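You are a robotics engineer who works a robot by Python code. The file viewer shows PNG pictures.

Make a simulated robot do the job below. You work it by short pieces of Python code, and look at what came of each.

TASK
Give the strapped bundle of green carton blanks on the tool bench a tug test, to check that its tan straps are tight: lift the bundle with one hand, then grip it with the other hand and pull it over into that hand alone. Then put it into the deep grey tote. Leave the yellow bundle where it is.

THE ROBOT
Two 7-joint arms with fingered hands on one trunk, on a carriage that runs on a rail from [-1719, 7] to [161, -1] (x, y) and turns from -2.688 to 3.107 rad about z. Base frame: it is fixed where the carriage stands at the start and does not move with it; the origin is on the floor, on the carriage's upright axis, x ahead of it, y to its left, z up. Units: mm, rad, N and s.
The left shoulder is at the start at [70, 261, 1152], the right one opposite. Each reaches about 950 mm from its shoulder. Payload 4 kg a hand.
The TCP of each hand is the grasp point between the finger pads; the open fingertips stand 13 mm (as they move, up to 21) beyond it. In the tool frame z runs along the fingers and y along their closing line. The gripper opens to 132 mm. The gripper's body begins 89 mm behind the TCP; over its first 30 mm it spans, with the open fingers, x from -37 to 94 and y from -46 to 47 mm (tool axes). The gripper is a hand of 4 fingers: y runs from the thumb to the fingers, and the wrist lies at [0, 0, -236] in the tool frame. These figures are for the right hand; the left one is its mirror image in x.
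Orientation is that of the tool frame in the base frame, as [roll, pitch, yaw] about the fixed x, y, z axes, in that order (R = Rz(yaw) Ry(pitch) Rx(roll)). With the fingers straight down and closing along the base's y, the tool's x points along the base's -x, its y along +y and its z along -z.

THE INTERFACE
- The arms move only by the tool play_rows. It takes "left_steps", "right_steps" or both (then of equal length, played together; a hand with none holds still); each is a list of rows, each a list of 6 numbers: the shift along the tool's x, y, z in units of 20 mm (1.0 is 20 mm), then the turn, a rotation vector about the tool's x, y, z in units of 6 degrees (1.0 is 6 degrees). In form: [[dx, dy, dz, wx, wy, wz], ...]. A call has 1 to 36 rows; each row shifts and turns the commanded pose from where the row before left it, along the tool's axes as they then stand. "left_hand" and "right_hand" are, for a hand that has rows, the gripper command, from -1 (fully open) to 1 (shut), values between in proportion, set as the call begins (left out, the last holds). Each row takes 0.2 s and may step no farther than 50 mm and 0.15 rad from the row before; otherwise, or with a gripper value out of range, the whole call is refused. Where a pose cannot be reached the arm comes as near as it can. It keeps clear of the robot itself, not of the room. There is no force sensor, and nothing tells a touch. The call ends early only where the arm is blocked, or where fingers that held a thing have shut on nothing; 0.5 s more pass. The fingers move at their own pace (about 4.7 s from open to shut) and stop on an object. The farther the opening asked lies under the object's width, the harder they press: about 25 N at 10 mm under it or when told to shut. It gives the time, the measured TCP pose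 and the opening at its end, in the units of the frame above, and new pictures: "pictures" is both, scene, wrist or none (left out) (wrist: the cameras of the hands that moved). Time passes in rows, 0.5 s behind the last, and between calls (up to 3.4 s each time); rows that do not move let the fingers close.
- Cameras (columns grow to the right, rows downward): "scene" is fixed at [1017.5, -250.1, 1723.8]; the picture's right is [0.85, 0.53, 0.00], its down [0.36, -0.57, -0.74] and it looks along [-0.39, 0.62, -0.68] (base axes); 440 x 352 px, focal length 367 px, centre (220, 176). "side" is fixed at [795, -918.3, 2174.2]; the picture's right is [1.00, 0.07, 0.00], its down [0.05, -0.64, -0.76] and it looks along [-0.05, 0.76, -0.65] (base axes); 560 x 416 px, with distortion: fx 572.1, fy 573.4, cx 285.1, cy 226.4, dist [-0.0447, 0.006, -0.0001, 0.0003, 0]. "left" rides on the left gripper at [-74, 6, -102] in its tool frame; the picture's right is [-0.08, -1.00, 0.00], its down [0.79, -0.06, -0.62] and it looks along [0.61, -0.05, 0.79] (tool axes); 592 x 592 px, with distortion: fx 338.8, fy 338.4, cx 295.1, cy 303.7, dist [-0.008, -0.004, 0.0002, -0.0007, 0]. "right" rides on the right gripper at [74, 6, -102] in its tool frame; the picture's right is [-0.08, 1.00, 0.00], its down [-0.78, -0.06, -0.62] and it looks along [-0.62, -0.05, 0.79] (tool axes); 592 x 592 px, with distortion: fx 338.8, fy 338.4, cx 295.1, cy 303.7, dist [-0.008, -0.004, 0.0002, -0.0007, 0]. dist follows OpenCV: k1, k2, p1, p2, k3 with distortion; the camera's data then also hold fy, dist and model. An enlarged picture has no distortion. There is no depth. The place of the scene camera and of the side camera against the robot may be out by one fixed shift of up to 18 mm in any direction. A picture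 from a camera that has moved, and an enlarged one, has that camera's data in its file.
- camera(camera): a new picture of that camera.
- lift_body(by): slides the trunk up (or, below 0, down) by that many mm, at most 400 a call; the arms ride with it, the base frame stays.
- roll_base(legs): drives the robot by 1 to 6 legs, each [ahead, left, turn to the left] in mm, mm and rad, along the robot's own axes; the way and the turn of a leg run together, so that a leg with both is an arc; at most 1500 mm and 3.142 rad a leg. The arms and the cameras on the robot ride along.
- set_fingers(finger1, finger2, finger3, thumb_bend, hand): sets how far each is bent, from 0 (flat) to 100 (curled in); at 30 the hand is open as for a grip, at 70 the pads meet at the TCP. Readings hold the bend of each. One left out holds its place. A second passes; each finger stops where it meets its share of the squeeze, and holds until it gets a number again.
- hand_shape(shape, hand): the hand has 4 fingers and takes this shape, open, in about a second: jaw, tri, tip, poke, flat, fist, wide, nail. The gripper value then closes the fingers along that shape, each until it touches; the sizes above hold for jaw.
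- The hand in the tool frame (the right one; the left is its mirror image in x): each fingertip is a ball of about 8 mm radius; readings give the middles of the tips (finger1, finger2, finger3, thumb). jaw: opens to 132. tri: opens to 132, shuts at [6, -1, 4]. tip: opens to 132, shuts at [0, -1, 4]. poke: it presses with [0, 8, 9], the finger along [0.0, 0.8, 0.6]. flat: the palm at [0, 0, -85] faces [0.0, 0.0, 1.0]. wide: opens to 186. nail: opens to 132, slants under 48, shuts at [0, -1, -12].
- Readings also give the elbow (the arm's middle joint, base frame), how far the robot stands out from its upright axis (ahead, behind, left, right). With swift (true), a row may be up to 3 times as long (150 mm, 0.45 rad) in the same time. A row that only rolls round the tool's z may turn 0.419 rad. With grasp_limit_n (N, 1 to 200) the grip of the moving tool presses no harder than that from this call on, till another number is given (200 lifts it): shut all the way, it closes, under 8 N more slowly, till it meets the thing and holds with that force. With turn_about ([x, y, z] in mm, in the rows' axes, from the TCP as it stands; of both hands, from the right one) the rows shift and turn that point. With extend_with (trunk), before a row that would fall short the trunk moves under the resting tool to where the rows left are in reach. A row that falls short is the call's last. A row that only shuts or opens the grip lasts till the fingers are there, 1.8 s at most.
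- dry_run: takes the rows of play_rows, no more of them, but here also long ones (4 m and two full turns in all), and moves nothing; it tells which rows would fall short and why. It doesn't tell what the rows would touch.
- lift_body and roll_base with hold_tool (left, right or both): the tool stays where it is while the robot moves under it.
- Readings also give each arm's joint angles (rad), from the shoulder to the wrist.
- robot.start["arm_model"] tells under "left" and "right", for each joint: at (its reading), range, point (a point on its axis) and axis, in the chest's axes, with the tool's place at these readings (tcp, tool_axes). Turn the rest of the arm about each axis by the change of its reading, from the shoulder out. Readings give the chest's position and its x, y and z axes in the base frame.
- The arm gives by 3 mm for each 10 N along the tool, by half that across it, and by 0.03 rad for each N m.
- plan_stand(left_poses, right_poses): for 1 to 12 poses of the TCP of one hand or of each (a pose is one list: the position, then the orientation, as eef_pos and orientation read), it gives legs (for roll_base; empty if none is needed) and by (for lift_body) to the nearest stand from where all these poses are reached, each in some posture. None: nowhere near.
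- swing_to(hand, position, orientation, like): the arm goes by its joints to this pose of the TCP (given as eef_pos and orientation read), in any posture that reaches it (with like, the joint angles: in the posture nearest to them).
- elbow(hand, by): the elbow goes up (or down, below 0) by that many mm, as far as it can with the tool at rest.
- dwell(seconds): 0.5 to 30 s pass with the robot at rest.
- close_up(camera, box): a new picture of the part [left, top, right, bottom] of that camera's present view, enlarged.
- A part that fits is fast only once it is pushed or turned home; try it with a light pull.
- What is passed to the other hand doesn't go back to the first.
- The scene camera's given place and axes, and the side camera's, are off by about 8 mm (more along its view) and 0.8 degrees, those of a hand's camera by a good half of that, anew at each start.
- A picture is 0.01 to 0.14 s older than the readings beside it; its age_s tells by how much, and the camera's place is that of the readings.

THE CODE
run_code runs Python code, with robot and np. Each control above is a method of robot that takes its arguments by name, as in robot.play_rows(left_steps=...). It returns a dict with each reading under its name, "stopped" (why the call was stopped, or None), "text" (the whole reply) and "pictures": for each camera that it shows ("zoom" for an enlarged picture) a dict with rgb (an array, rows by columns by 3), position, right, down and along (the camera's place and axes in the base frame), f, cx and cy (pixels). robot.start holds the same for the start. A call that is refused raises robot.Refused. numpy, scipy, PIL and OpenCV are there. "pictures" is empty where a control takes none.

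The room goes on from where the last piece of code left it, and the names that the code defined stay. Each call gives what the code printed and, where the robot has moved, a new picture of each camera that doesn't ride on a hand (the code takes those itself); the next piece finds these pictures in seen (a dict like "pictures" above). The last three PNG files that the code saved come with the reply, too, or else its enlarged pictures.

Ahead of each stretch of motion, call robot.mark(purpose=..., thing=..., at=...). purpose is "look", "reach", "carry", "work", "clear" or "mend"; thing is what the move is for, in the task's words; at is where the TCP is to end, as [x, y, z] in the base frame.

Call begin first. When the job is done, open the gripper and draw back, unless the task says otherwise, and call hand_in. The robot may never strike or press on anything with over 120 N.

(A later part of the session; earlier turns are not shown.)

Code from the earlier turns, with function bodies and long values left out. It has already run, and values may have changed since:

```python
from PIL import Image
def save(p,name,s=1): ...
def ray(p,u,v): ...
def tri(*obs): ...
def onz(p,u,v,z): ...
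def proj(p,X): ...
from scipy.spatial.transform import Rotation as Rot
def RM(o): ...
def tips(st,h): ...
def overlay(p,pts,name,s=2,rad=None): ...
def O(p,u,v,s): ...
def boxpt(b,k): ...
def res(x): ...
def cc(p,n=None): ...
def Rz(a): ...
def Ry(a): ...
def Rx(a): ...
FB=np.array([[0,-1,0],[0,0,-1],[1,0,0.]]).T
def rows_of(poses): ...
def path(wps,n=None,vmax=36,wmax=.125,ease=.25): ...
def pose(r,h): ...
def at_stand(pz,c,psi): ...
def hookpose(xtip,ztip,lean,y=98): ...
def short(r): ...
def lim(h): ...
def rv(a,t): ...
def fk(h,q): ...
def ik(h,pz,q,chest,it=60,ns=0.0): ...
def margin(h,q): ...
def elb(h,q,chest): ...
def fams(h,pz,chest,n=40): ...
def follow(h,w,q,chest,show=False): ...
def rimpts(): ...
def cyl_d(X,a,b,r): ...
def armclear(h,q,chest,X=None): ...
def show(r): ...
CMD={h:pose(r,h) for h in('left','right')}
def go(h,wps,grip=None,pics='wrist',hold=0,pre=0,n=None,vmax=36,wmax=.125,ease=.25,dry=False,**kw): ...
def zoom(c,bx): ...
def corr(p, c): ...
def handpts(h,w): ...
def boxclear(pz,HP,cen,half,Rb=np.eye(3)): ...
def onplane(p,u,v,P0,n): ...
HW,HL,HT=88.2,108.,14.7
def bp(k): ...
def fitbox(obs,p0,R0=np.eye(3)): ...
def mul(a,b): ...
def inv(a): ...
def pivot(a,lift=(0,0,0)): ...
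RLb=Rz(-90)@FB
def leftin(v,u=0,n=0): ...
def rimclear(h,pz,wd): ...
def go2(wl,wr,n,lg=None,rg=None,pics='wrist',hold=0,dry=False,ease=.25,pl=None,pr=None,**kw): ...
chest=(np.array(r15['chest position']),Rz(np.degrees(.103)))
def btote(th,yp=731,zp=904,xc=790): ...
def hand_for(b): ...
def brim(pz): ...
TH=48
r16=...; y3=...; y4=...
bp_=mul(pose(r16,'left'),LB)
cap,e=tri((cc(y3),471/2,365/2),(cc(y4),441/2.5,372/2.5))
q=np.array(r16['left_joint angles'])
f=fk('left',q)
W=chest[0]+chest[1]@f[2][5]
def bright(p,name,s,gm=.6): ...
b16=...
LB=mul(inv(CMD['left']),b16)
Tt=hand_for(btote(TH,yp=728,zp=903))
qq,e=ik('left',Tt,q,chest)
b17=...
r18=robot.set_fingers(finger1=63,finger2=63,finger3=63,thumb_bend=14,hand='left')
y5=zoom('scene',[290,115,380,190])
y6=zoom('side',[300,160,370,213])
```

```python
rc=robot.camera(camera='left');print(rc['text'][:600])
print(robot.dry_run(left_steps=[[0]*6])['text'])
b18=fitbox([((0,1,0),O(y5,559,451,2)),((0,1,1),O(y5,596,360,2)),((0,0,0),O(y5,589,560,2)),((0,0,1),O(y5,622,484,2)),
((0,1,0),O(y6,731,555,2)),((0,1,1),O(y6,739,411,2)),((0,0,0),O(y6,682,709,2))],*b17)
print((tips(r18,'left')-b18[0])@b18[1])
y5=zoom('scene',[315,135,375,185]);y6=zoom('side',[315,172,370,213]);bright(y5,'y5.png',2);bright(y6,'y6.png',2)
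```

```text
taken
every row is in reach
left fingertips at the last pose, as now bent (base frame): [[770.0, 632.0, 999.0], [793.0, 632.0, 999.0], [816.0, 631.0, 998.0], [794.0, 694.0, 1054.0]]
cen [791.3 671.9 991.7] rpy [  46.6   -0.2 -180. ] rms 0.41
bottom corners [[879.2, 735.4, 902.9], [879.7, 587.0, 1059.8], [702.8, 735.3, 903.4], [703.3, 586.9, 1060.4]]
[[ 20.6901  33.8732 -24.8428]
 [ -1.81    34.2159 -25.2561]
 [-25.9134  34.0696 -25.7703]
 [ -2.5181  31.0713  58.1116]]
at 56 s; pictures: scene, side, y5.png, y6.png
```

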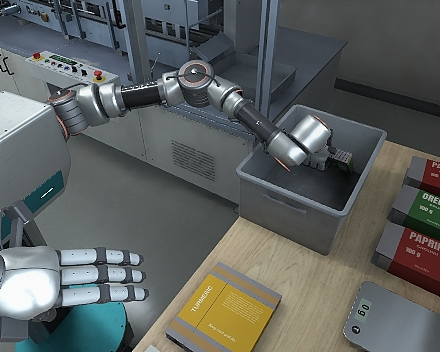

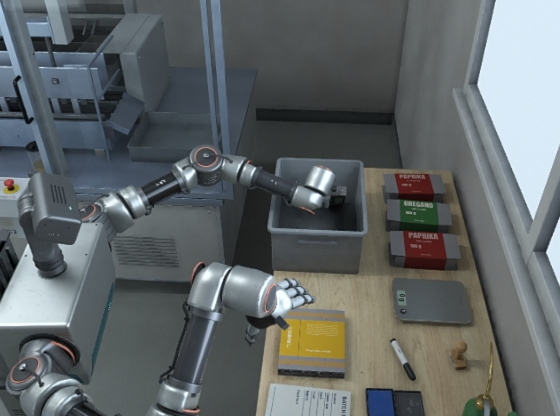

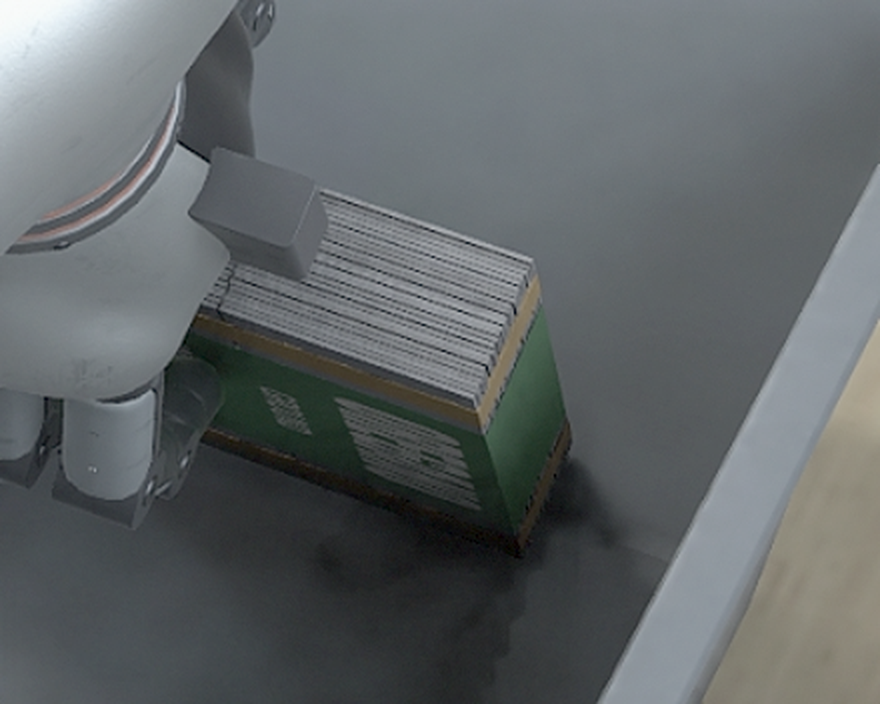

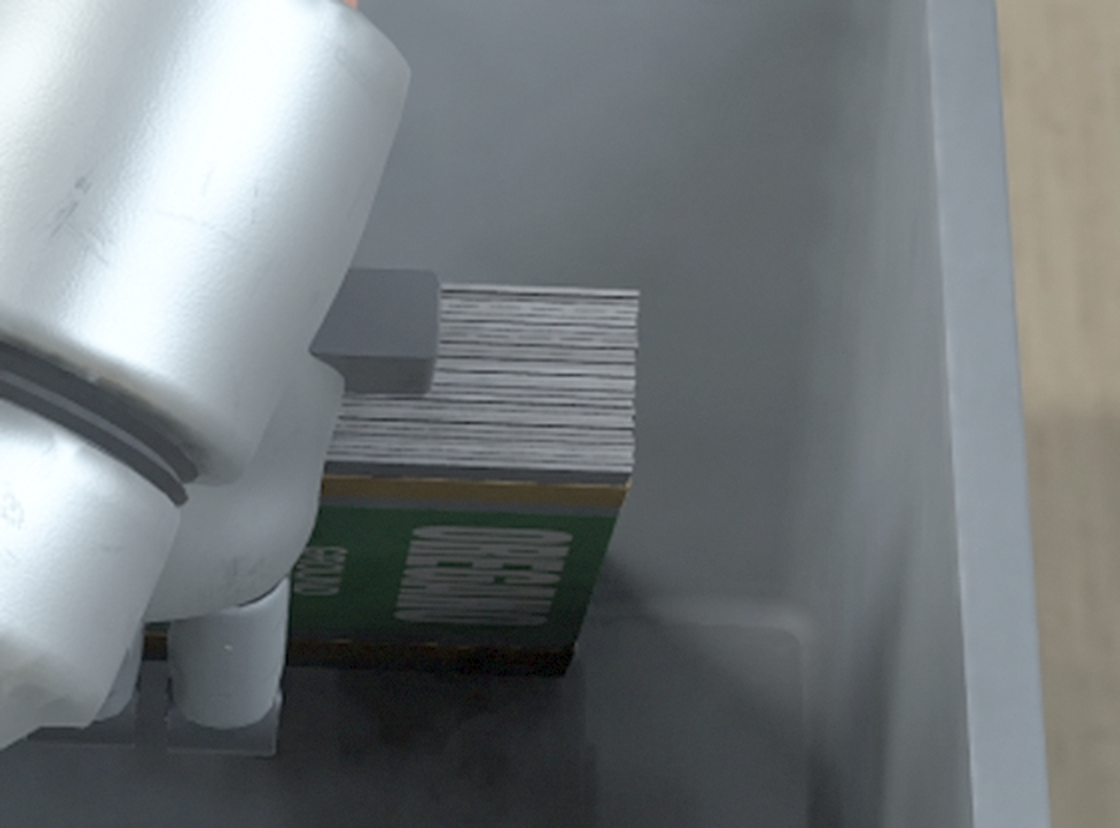

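```python
def lay(th,d,psi,x=794):
    t=np.radians(th);yp=756.7-29.4*np.sin(t);s=216-d
    tip=np.array([x,yp-s*np.cos(t)-10*np.sin(t),903.3+s*np.sin(t)-10*np.cos(t)])
    Rt=Rz(90)@Ry(psi)@FB;return tip-Rt@np.array([0,19.7,4]),Rt
CMD['left']=(pose(r18,'left')[0],CMD['left'][1])
print(lay(46.6,74,47.5)[0],CMD['left'][0])
K=[lay(43.5,46,53),lay(37,27,61),lay(26,20,70),lay(15,17,78),lay(7,15,83)]
q=np.array(r18['left_joint angles'])
for pz in K+[(K[-1][0]+[0,-34,0],K[-1][1])]:
    q,e=ik('left',pz,q,chest);print(pz[0].round(),q.round(2),round(e,3),armclear('left',q,chest))
go('left',K,dry=True)
r19=go('left',K[:3],vmax=12,wmax=.05)
print({k:r19[k] for k in('stopped','time','left_grip_width','left_bend','left_fingertips','left_eef_pos','left_joint angles')})
print(armclear('left',np.array(r19['left_joint angles']),chest))
y5=zoom('scene',[255,115,385,220]);y6=zoom('side',[275,165,370,236]);bright(y5,'y5.png',2.3);bright(y6,'y6.png',2)
bright(r19['pictures']['left'],'wl.png',1.3)
```

```text
[ 794.      642.3285 1015.861 ] [ 794.   642.  1015.3]
[ 794.  620. 1028.] [ 1.86  0.62 -2.07  1.1   1.32 -1.59 -1.24] 0.0 {'off': 65, 'wrist': 49, 'fore': 65, 'hand': 89, 'side': array([-0.33, -0.75, -0.57])}
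[ 794.  597. 1022.] [ 1.85  0.63 -2.01  1.09  1.42 -1.6  -1.26] 0.0 {'off': 65, 'wrist': 66, 'fore': 83, 'hand': 89, 'side': array([-0.3 , -0.83, -0.46])}
[794. 580. 991.] [ 1.81  0.64 -1.95  1.06  1.52 -1.56 -1.29] 0.0 {'off': 65, 'wrist': 64, 'fore': 80, 'hand': 87, 'side': array([-0.28, -0.9 , -0.33])}
[794. 573. 953.] [ 1.75  0.65 -1.9   1.    1.6  -1.51 -1.35] 0.0 {'off': 65, 'wrist': 57, 'fore': 61, 'hand': 87, 'side': array([-0.22, -0.95, -0.2 ])}
[794. 571. 924.] [ 1.69  0.65 -1.86  0.93  1.66 -1.47 -1.41] 0.0 {'off': 65, 'wrist': 56, 'fore': 43, 'hand': 87, 'side': array([-0.16, -0.98, -0.12])}
[794. 537. 924.] [ 1.71  0.66 -1.87  1.05  1.65 -1.47 -1.3 ] 0.0 {'off': 65, 'wrist': 32, 'fore': 44, 'hand': 80, 'side': array([-0.27, -0.96, -0.12])}
DRY 8 every row is in reach
left fingertips at the last pose, as now bent (base frame): [[770.0, 554.0, 917.0], [793.0, 554.0, 917.0], [816.0, 553.0, 917.0], [793.0, 637.0, 926.0]]
13 rows; err [-0.2  0.5  0.1] [0.43 0.06 0.23]
{'stopped': None, 'time': 58.7, 'left_grip_width': 96.8, 'left_bend': [64.0, 65.0, 66.0, 24.0], 'left_fingertips': [[-23.4, 19.2, 3.9], [-0.2, 16.8, 5.2], [23.4, 15.0, 4.0], [0.6, -91.4, -3.5]], 'left_eef_pos': [793.8, 580.9, 990.8], 'left_joint angles': [1.817, 0.646, -1.955, 1.065, 1.515, -1.564, -1.285]}
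{'off': 65, 'wrist': 65, 'fore': 81, 'hand': 89, 'side': array([-0.28, -0.9 , -0.33])}
at 59 s; pictures: scene, side, y5.png, y6.png, wl.png
```

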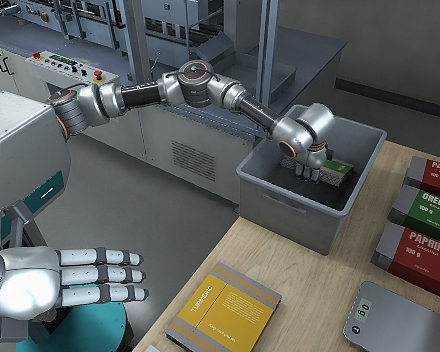

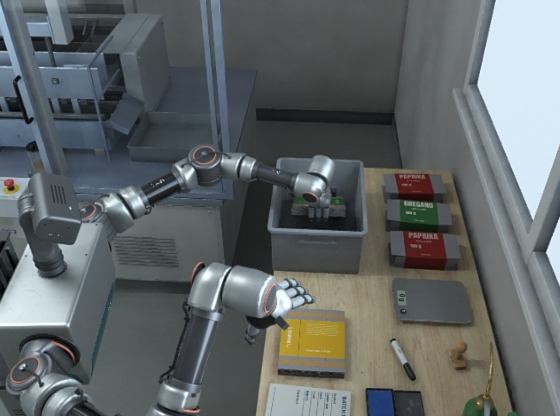

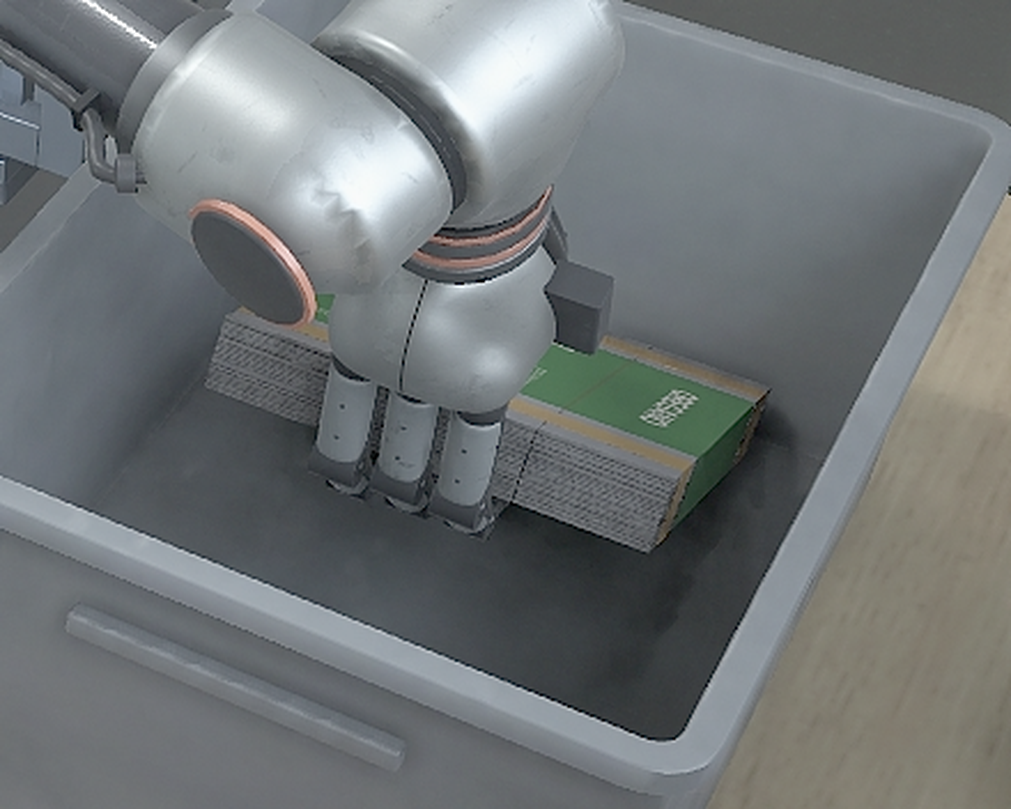

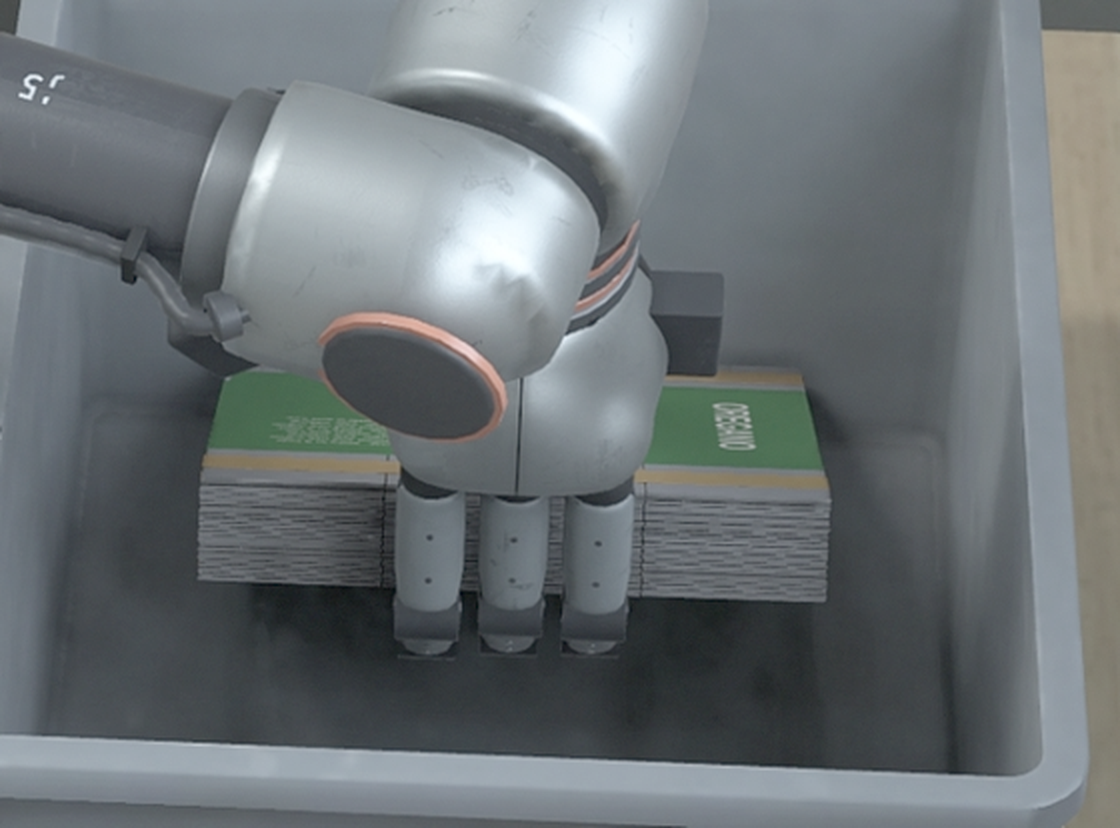

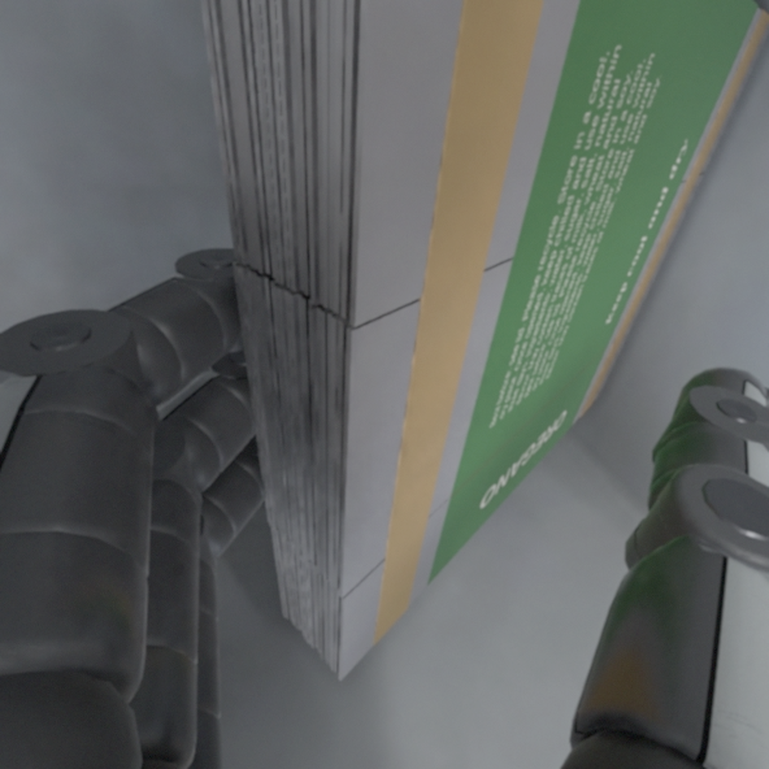

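```python
b19=fitbox([((0,1,0),O(y5,649,552,2.3)),((0,1,1),O(y5,677,481,2.3)),((1,1,0),O(y5,205,386,2.3)),((1,1,1),O(y5,224,317,2.3)),((0,0,1),O(y5,771,387,2.3)),
((0,1,0),O(y6,826,602,2)),((0,1,1),O(y6,831,502,2)),((1,1,0),O(y6,198,579,2)),((1,1,1),O(y6,199,481,2)),((0,0,1),O(y6,800,371,2))],*btote(26,744))
print((tips(r19,'left')-b19[0])@b19[1])
q=np.array(r19['left_joint angles']);FT=np.array(r19['left_fingertips'])
for psi in(74,77,80):
    a=lay(7,16,psi);b=(a[0]+[0,-30,0],a[1])
    for pz in(a,b):
        qq,e=ik('left',pz,q,chest);c_=armclear('left',qq,chest);print(psi,(pz[0]+FT@pz[1].T)[:,1:].round().tolist(),c_['wrist'],c_['fore'],c_['hand'])
```

```text
cen [791.2 650.4 965.4] rpy [  27.    -0.  -179.5] rms 0.46
bottom corners [[878.6, 740.7, 903.2], [880.2, 548.3, 1001.3], [702.2, 739.2, 903.2], [703.8, 546.8, 1001.4]]
[[ 21.445   83.5499 -25.6804]
 [ -1.7662  81.0502 -24.8542]
 [-25.3729  80.7994 -22.7806]
 [ -3.0309  14.302   60.7417]]
74 [[554.0, 918.0], [557.0, 917.0], [558.0, 919.0], [658.0, 956.0]] 22 36 85
74 [[524.0, 918.0], [527.0, 917.0], [528.0, 919.0], [628.0, 956.0]] 8 23 56
77 [[554.0, 918.0], [556.0, 917.0], [558.0, 919.0], [660.0, 950.0]] 34 39 87
77 [[524.0, 918.0], [526.0, 917.0], [528.0, 919.0], [630.0, 950.0]] 16 32 66
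80 [[554.0, 918.0], [556.0, 917.0], [558.0, 919.0], [661.0, 944.0]] 45 41 87
80 [[524.0, 918.0], [526.0, 917.0], [528.0, 919.0], [631.0, 944.0]] 25 42 75
at 59 s; pictures: none, as the robot has not moved
```

```python
r20=robot.set_fingers(thumb_bend=3,hand='left')
print({k:r20[k] for k in('stopped','time','left_grip_width','left_bend','left_fingertips','left_eef_pos')})
def tippose(y,z,psi,x=794):
    Rt=Rz(90)@Ry(psi)@FB;return np.array([x,y,z])-Rt@np.array([0,17.5,4.4]),Rt
K2=[tippose(554,948,74),tippose(545,924,77),tippose(534,917.5,79),tippose(520,917.5,81),tippose(508,922,82)]
FT=np.array(r20['left_fingertips'])
for pz in K2:
    qq,e=ik('left',pz,q,chest);c_=armclear('left',qq,chest);print((pz[0]+FT@pz[1].T)[:,1:].round().tolist(),c_['wrist'],c_['fore'],c_['hand'])
```

```text
{'stopped': None, 'time': 59.6, 'left_grip_width': 103.3, 'left_bend': [64.0, 63.0, 66.0, 23.0], 'left_fingertips': [[-23.4, 19.2, 3.9], [0.1, 19.6, 6.4], [23.6, 15.9, 3.6], [0.6, -97.1, -9.1]], 'left_eef_pos': [794.0, 581.0, 990.3]}
[[552.0, 948.0], [553.0, 945.0], [555.0, 949.0], [660.0, 993.0]] 44 60 87
[[543.0, 924.0], [543.0, 922.0], [546.0, 925.0], [654.0, 963.0]] 30 44 86
[[532.0, 918.0], [532.0, 915.0], [535.0, 919.0], [644.0, 953.0]] 26 41 80
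[[518.0, 918.0], [518.0, 915.0], [521.0, 919.0], [631.0, 949.0]] 25 42 73
[[506.0, 922.0], [506.0, 920.0], [509.0, 923.0], [620.0, 951.0]] 29 43 65
at 60 s; pictures: scene, side
```

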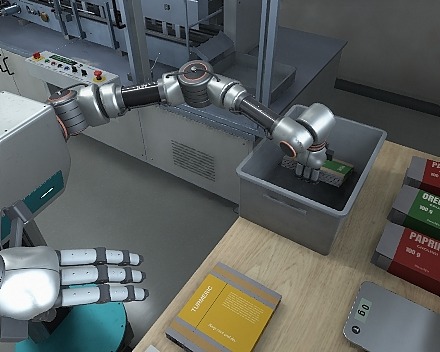

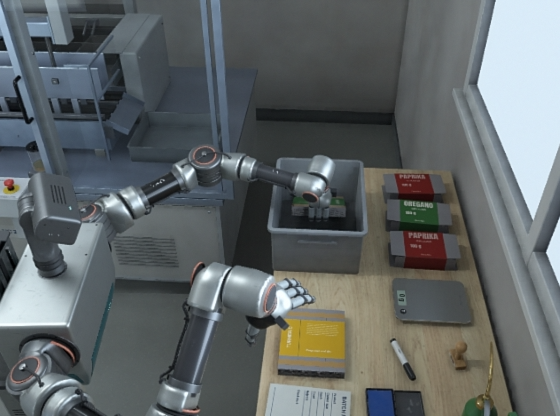

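```python
K2=[tippose(556,948,73),tippose(549,922,75.5),tippose(537,918,77),tippose(522,918,79),tippose(508,922,81)]
for pz in K2:
    qq,e=ik('left',pz,q,chest);c_=armclear('left',qq,chest);print(c_['wrist'],c_['fore'],end='; ')
r21=go('left',K2,vmax=9,wmax=.05,ease=.2)
print({k:r21[k] for k in('stopped','time','left_grip_width','left_bend','left_fingertips','left_eef_pos','left_joint angles')})
y5=zoom('scene',[255,115,385,220]);y6=zoom('side',[275,165,370,236]);bright(y5,'y5.png',2.3);bright(y6,'y6.png',2)
bright(r21['pictures']['left'],'wl.png',1.3)
```

```text
41 58; 26 41; 21 38; 20 37; 27 40; 15 rows; err [-1.1  1.2 -0.6] [ 0.14 -0.11 -0.29]
{'stopped': None, 'time': 63.8, 'left_grip_width': 104.0, 'left_bend': [64.0, 63.0, 67.0, 25.0], 'left_fingertips': [[-23.4, 19.2, 3.9], [0.1, 19.6, 6.4], [23.5, 14.4, 3.5], [-0.1, -96.3, -10.1]], 'left_eef_pos': [792.9, 525.8, 928.5], 'left_joint angles': [1.731, 0.661, -1.888, 1.115, 1.628, -1.48, -1.239]}
at 64 s; pictures: scene, side, y5.png, y6.png, wl.png
```

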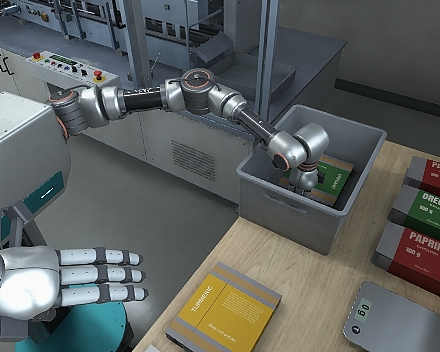

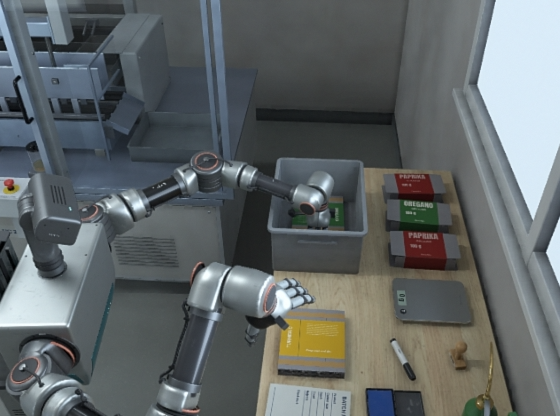

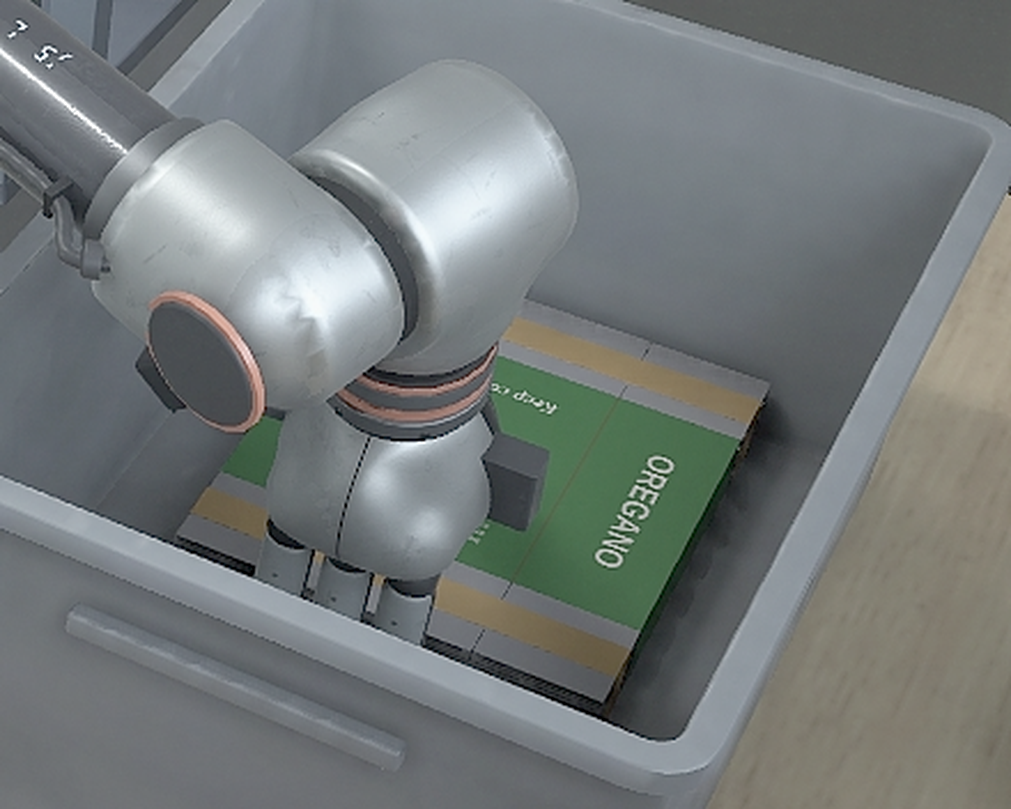

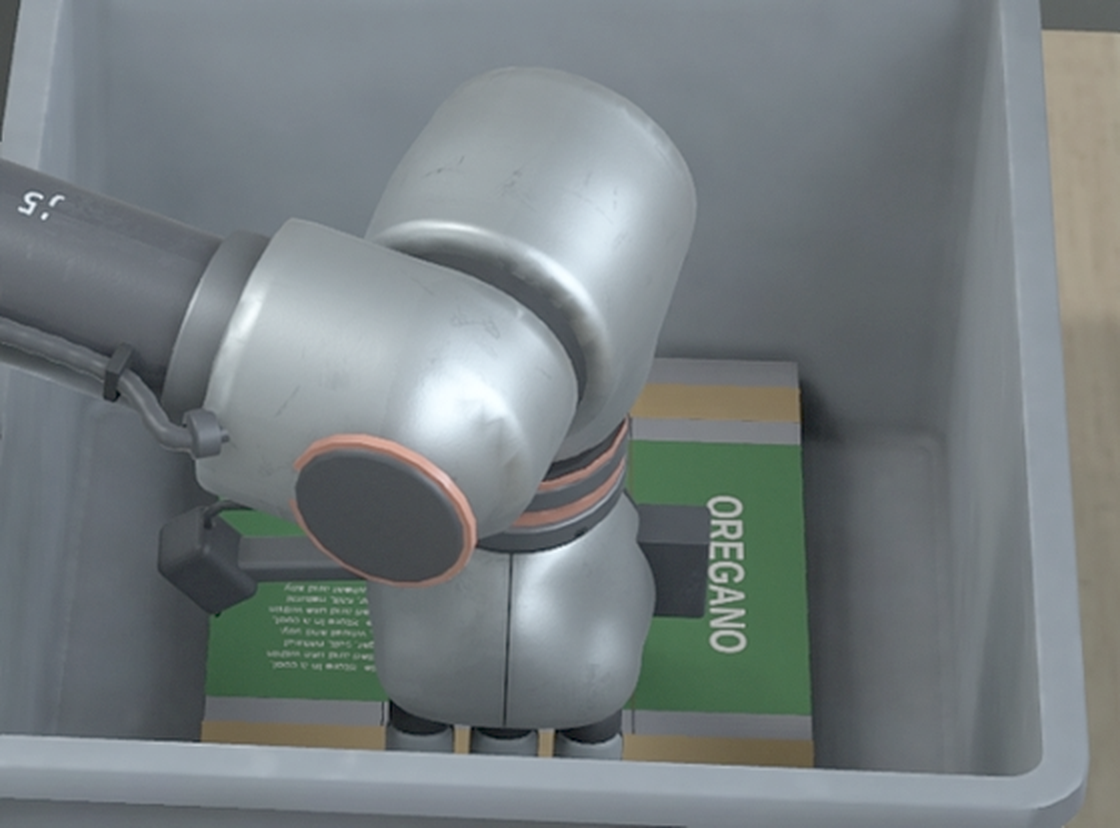

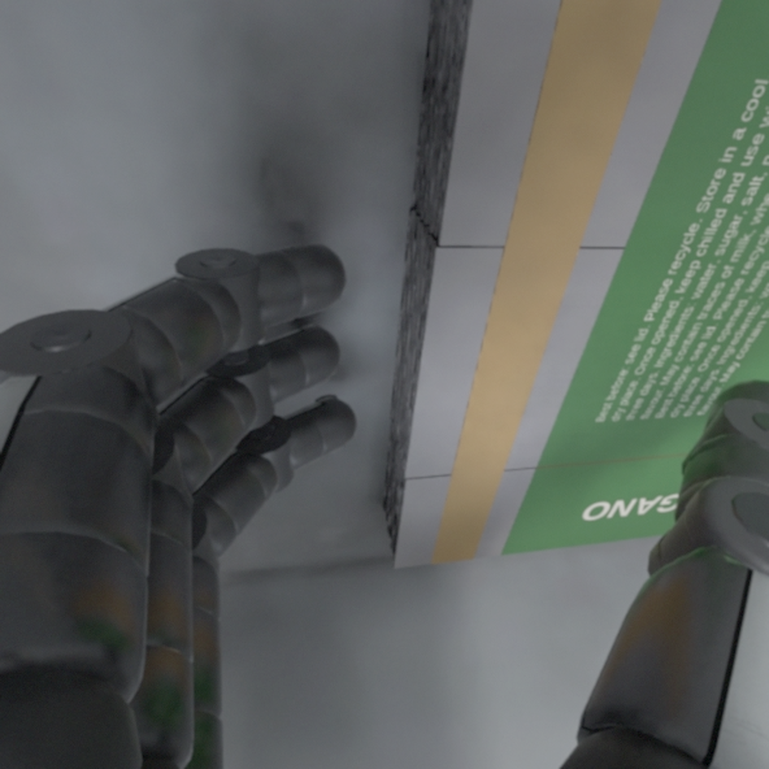

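```python
pL,RL=CMD['left']
wo=[(np.array([794,534,1020.]),RL),(np.array([775,530,1150.]),Rz(85)@Ry(78)@FB),(np.array([660,480,1230.]),Rz(70)@Ry(75)@FB)]
ps=path([CMD['left']]+wo,ease=.15);q=np.array(r21['left_joint angles']);o=[]
for pz in ps[1:]:
    q,e=ik('left',pz,q,chest);a=armclear('left',q,chest);o.append((rimclear('left',pz,132),a['wrist'],a['fore']))
print(np.min(o,0))
if np.min(o)>22:
    robot.mark(purpose='clear',thing='bundle of green carton blanks',at=[660.,480.,1230.])
    r22=go('left',wo,grip=-1.0,ease=.15);show(r22)
    y5=zoom('scene',[225,95,400,260]);y6=zoom('side',[255,150,385,280]);y7=zoom('side',[255,265,480,416])
    save(y5,'y5.png',2.3);save(y6,'y6.png',2);save(y7,'y7.png',2.4)
```

```text
[38 36 48]
13 rows; err [ 0.7  2.6 -1.3] [-0.12  0.04 -0.05]
t 66.9 stopped None
   left_eef_pos [660.7, 482.6, 1228.7]
   left_orientation [-2.882, 0.0, -0.35]
   left_grip_width 131.8
   left_bend [29.0, 30.0, 30.0, 27.0]
   left_fingertips [[-22.4, 74.4, 4.8], [0.2, 74.3, 5.7], [23.4, 73.9, 5.8], [0.1, -76.0, 3.8]]
   left_joint angles [2.431, 0.803, -2.009, 1.583, 1.881, -1.841, -1.374]
   left_elbow [326.8, 534.5, 1352.8]
   right_eef_pos [718.4, -132.1, 1271.1]
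   right_orientation [2.635, -0.279, 2.4]
   right_grip_width 131.6
   right_bend [30.0, 30.0, 30.0, 30.0]
   right_fingertips [[22.8, 73.8, 4.4], [0.2, 73.9, 5.0], [-22.6, 74.5, 5.0], [-0.4, -76.1, 4.4]]
   right_joint angles [1.834, 0.735, -0.979, 1.684, 1.958, -1.716, 0.503]
   right_elbow [515.6, -453.5, 1245.2]
   left joints allow a turn about the tool's z of [1.571, -4.538]
   trunk travel left (down, up) [-629.0, 311.0]
   robot x, y, heading [118.5, 0.9, 0.103]
   chest position [120.0, -0.2, 1150.7]
at 67 s; pictures: scene, side, y5.png, y6.png, y7.png
```

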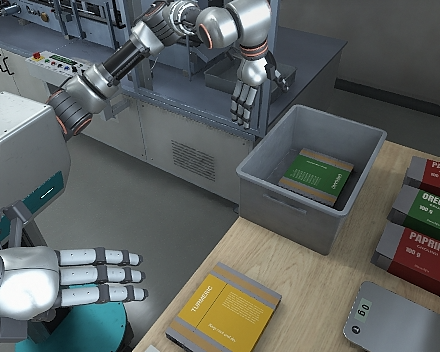

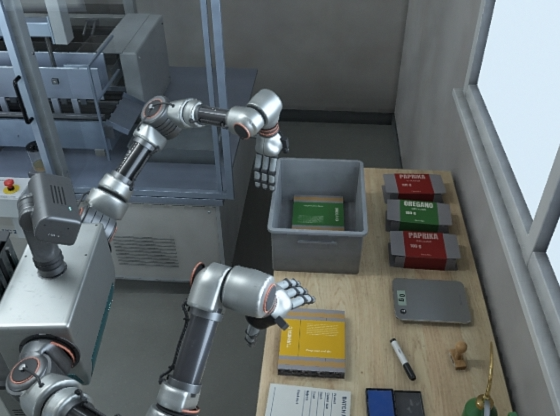

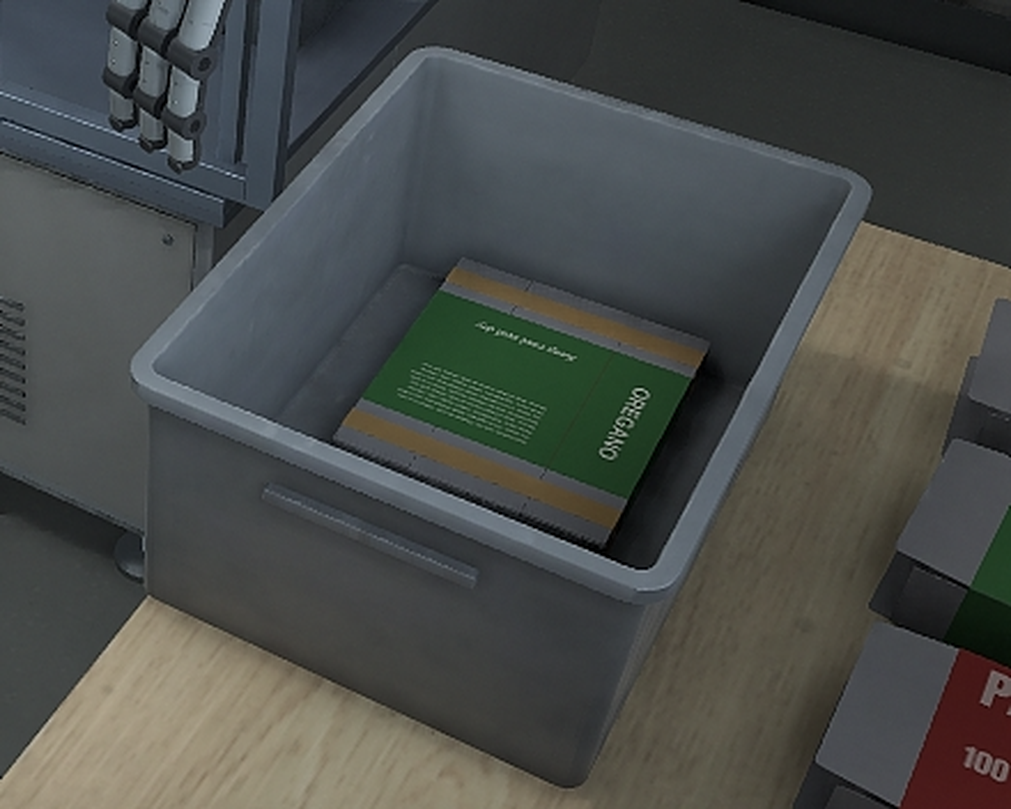

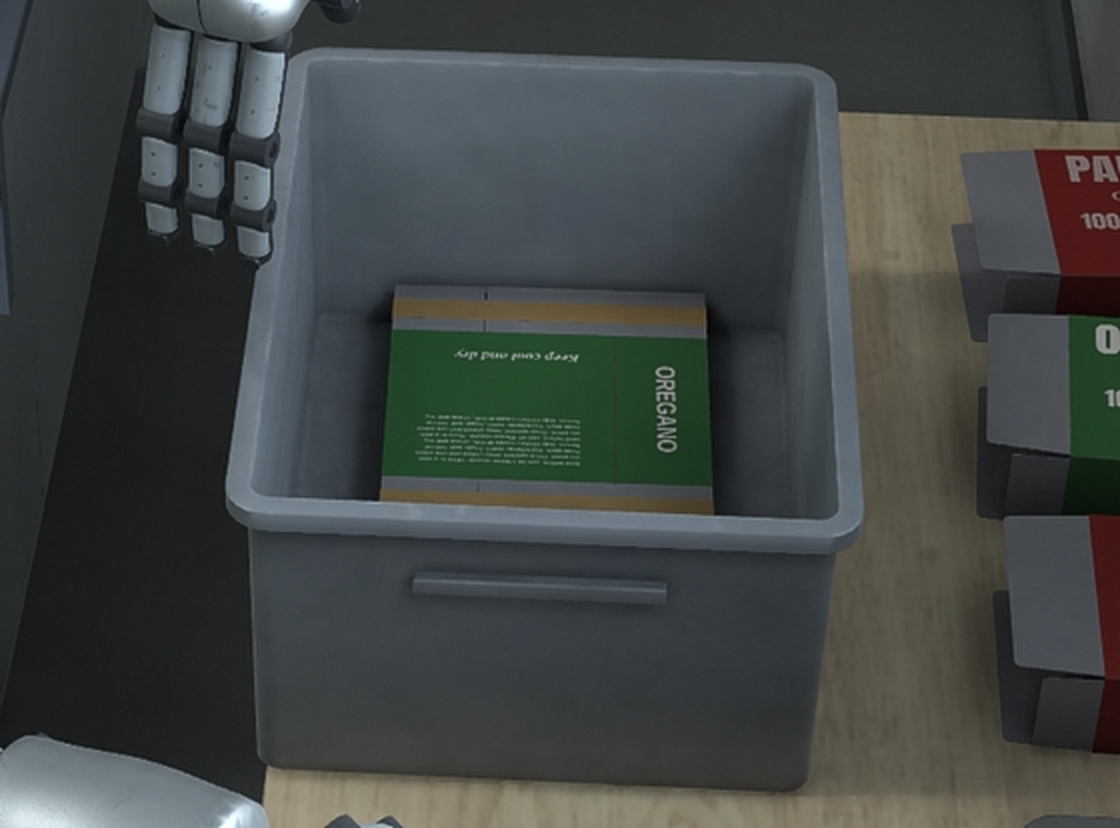

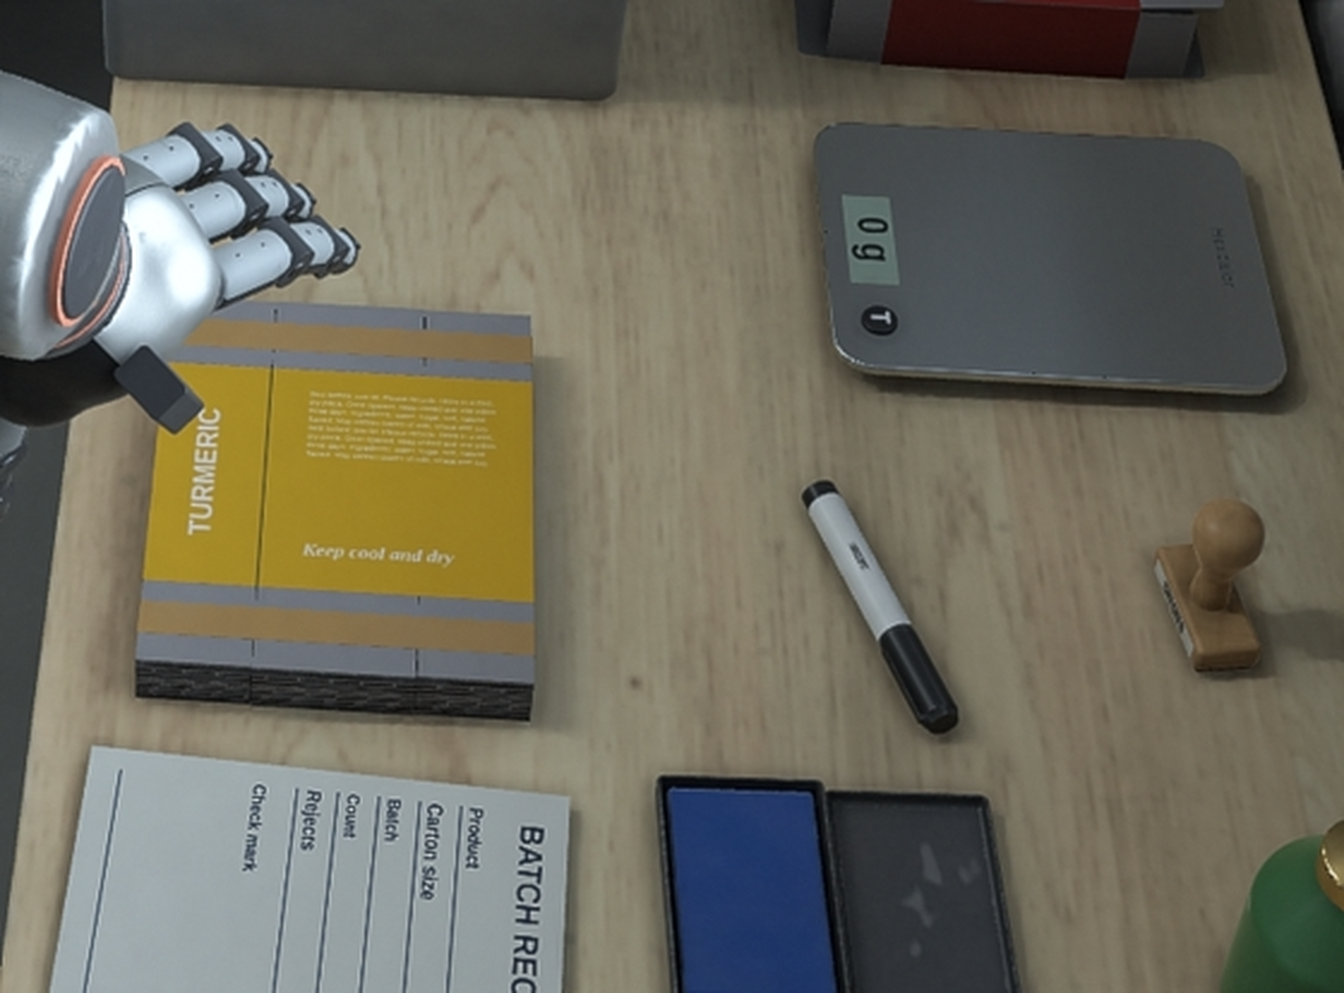

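Request:
hand_in()

```text
Handed in.
```

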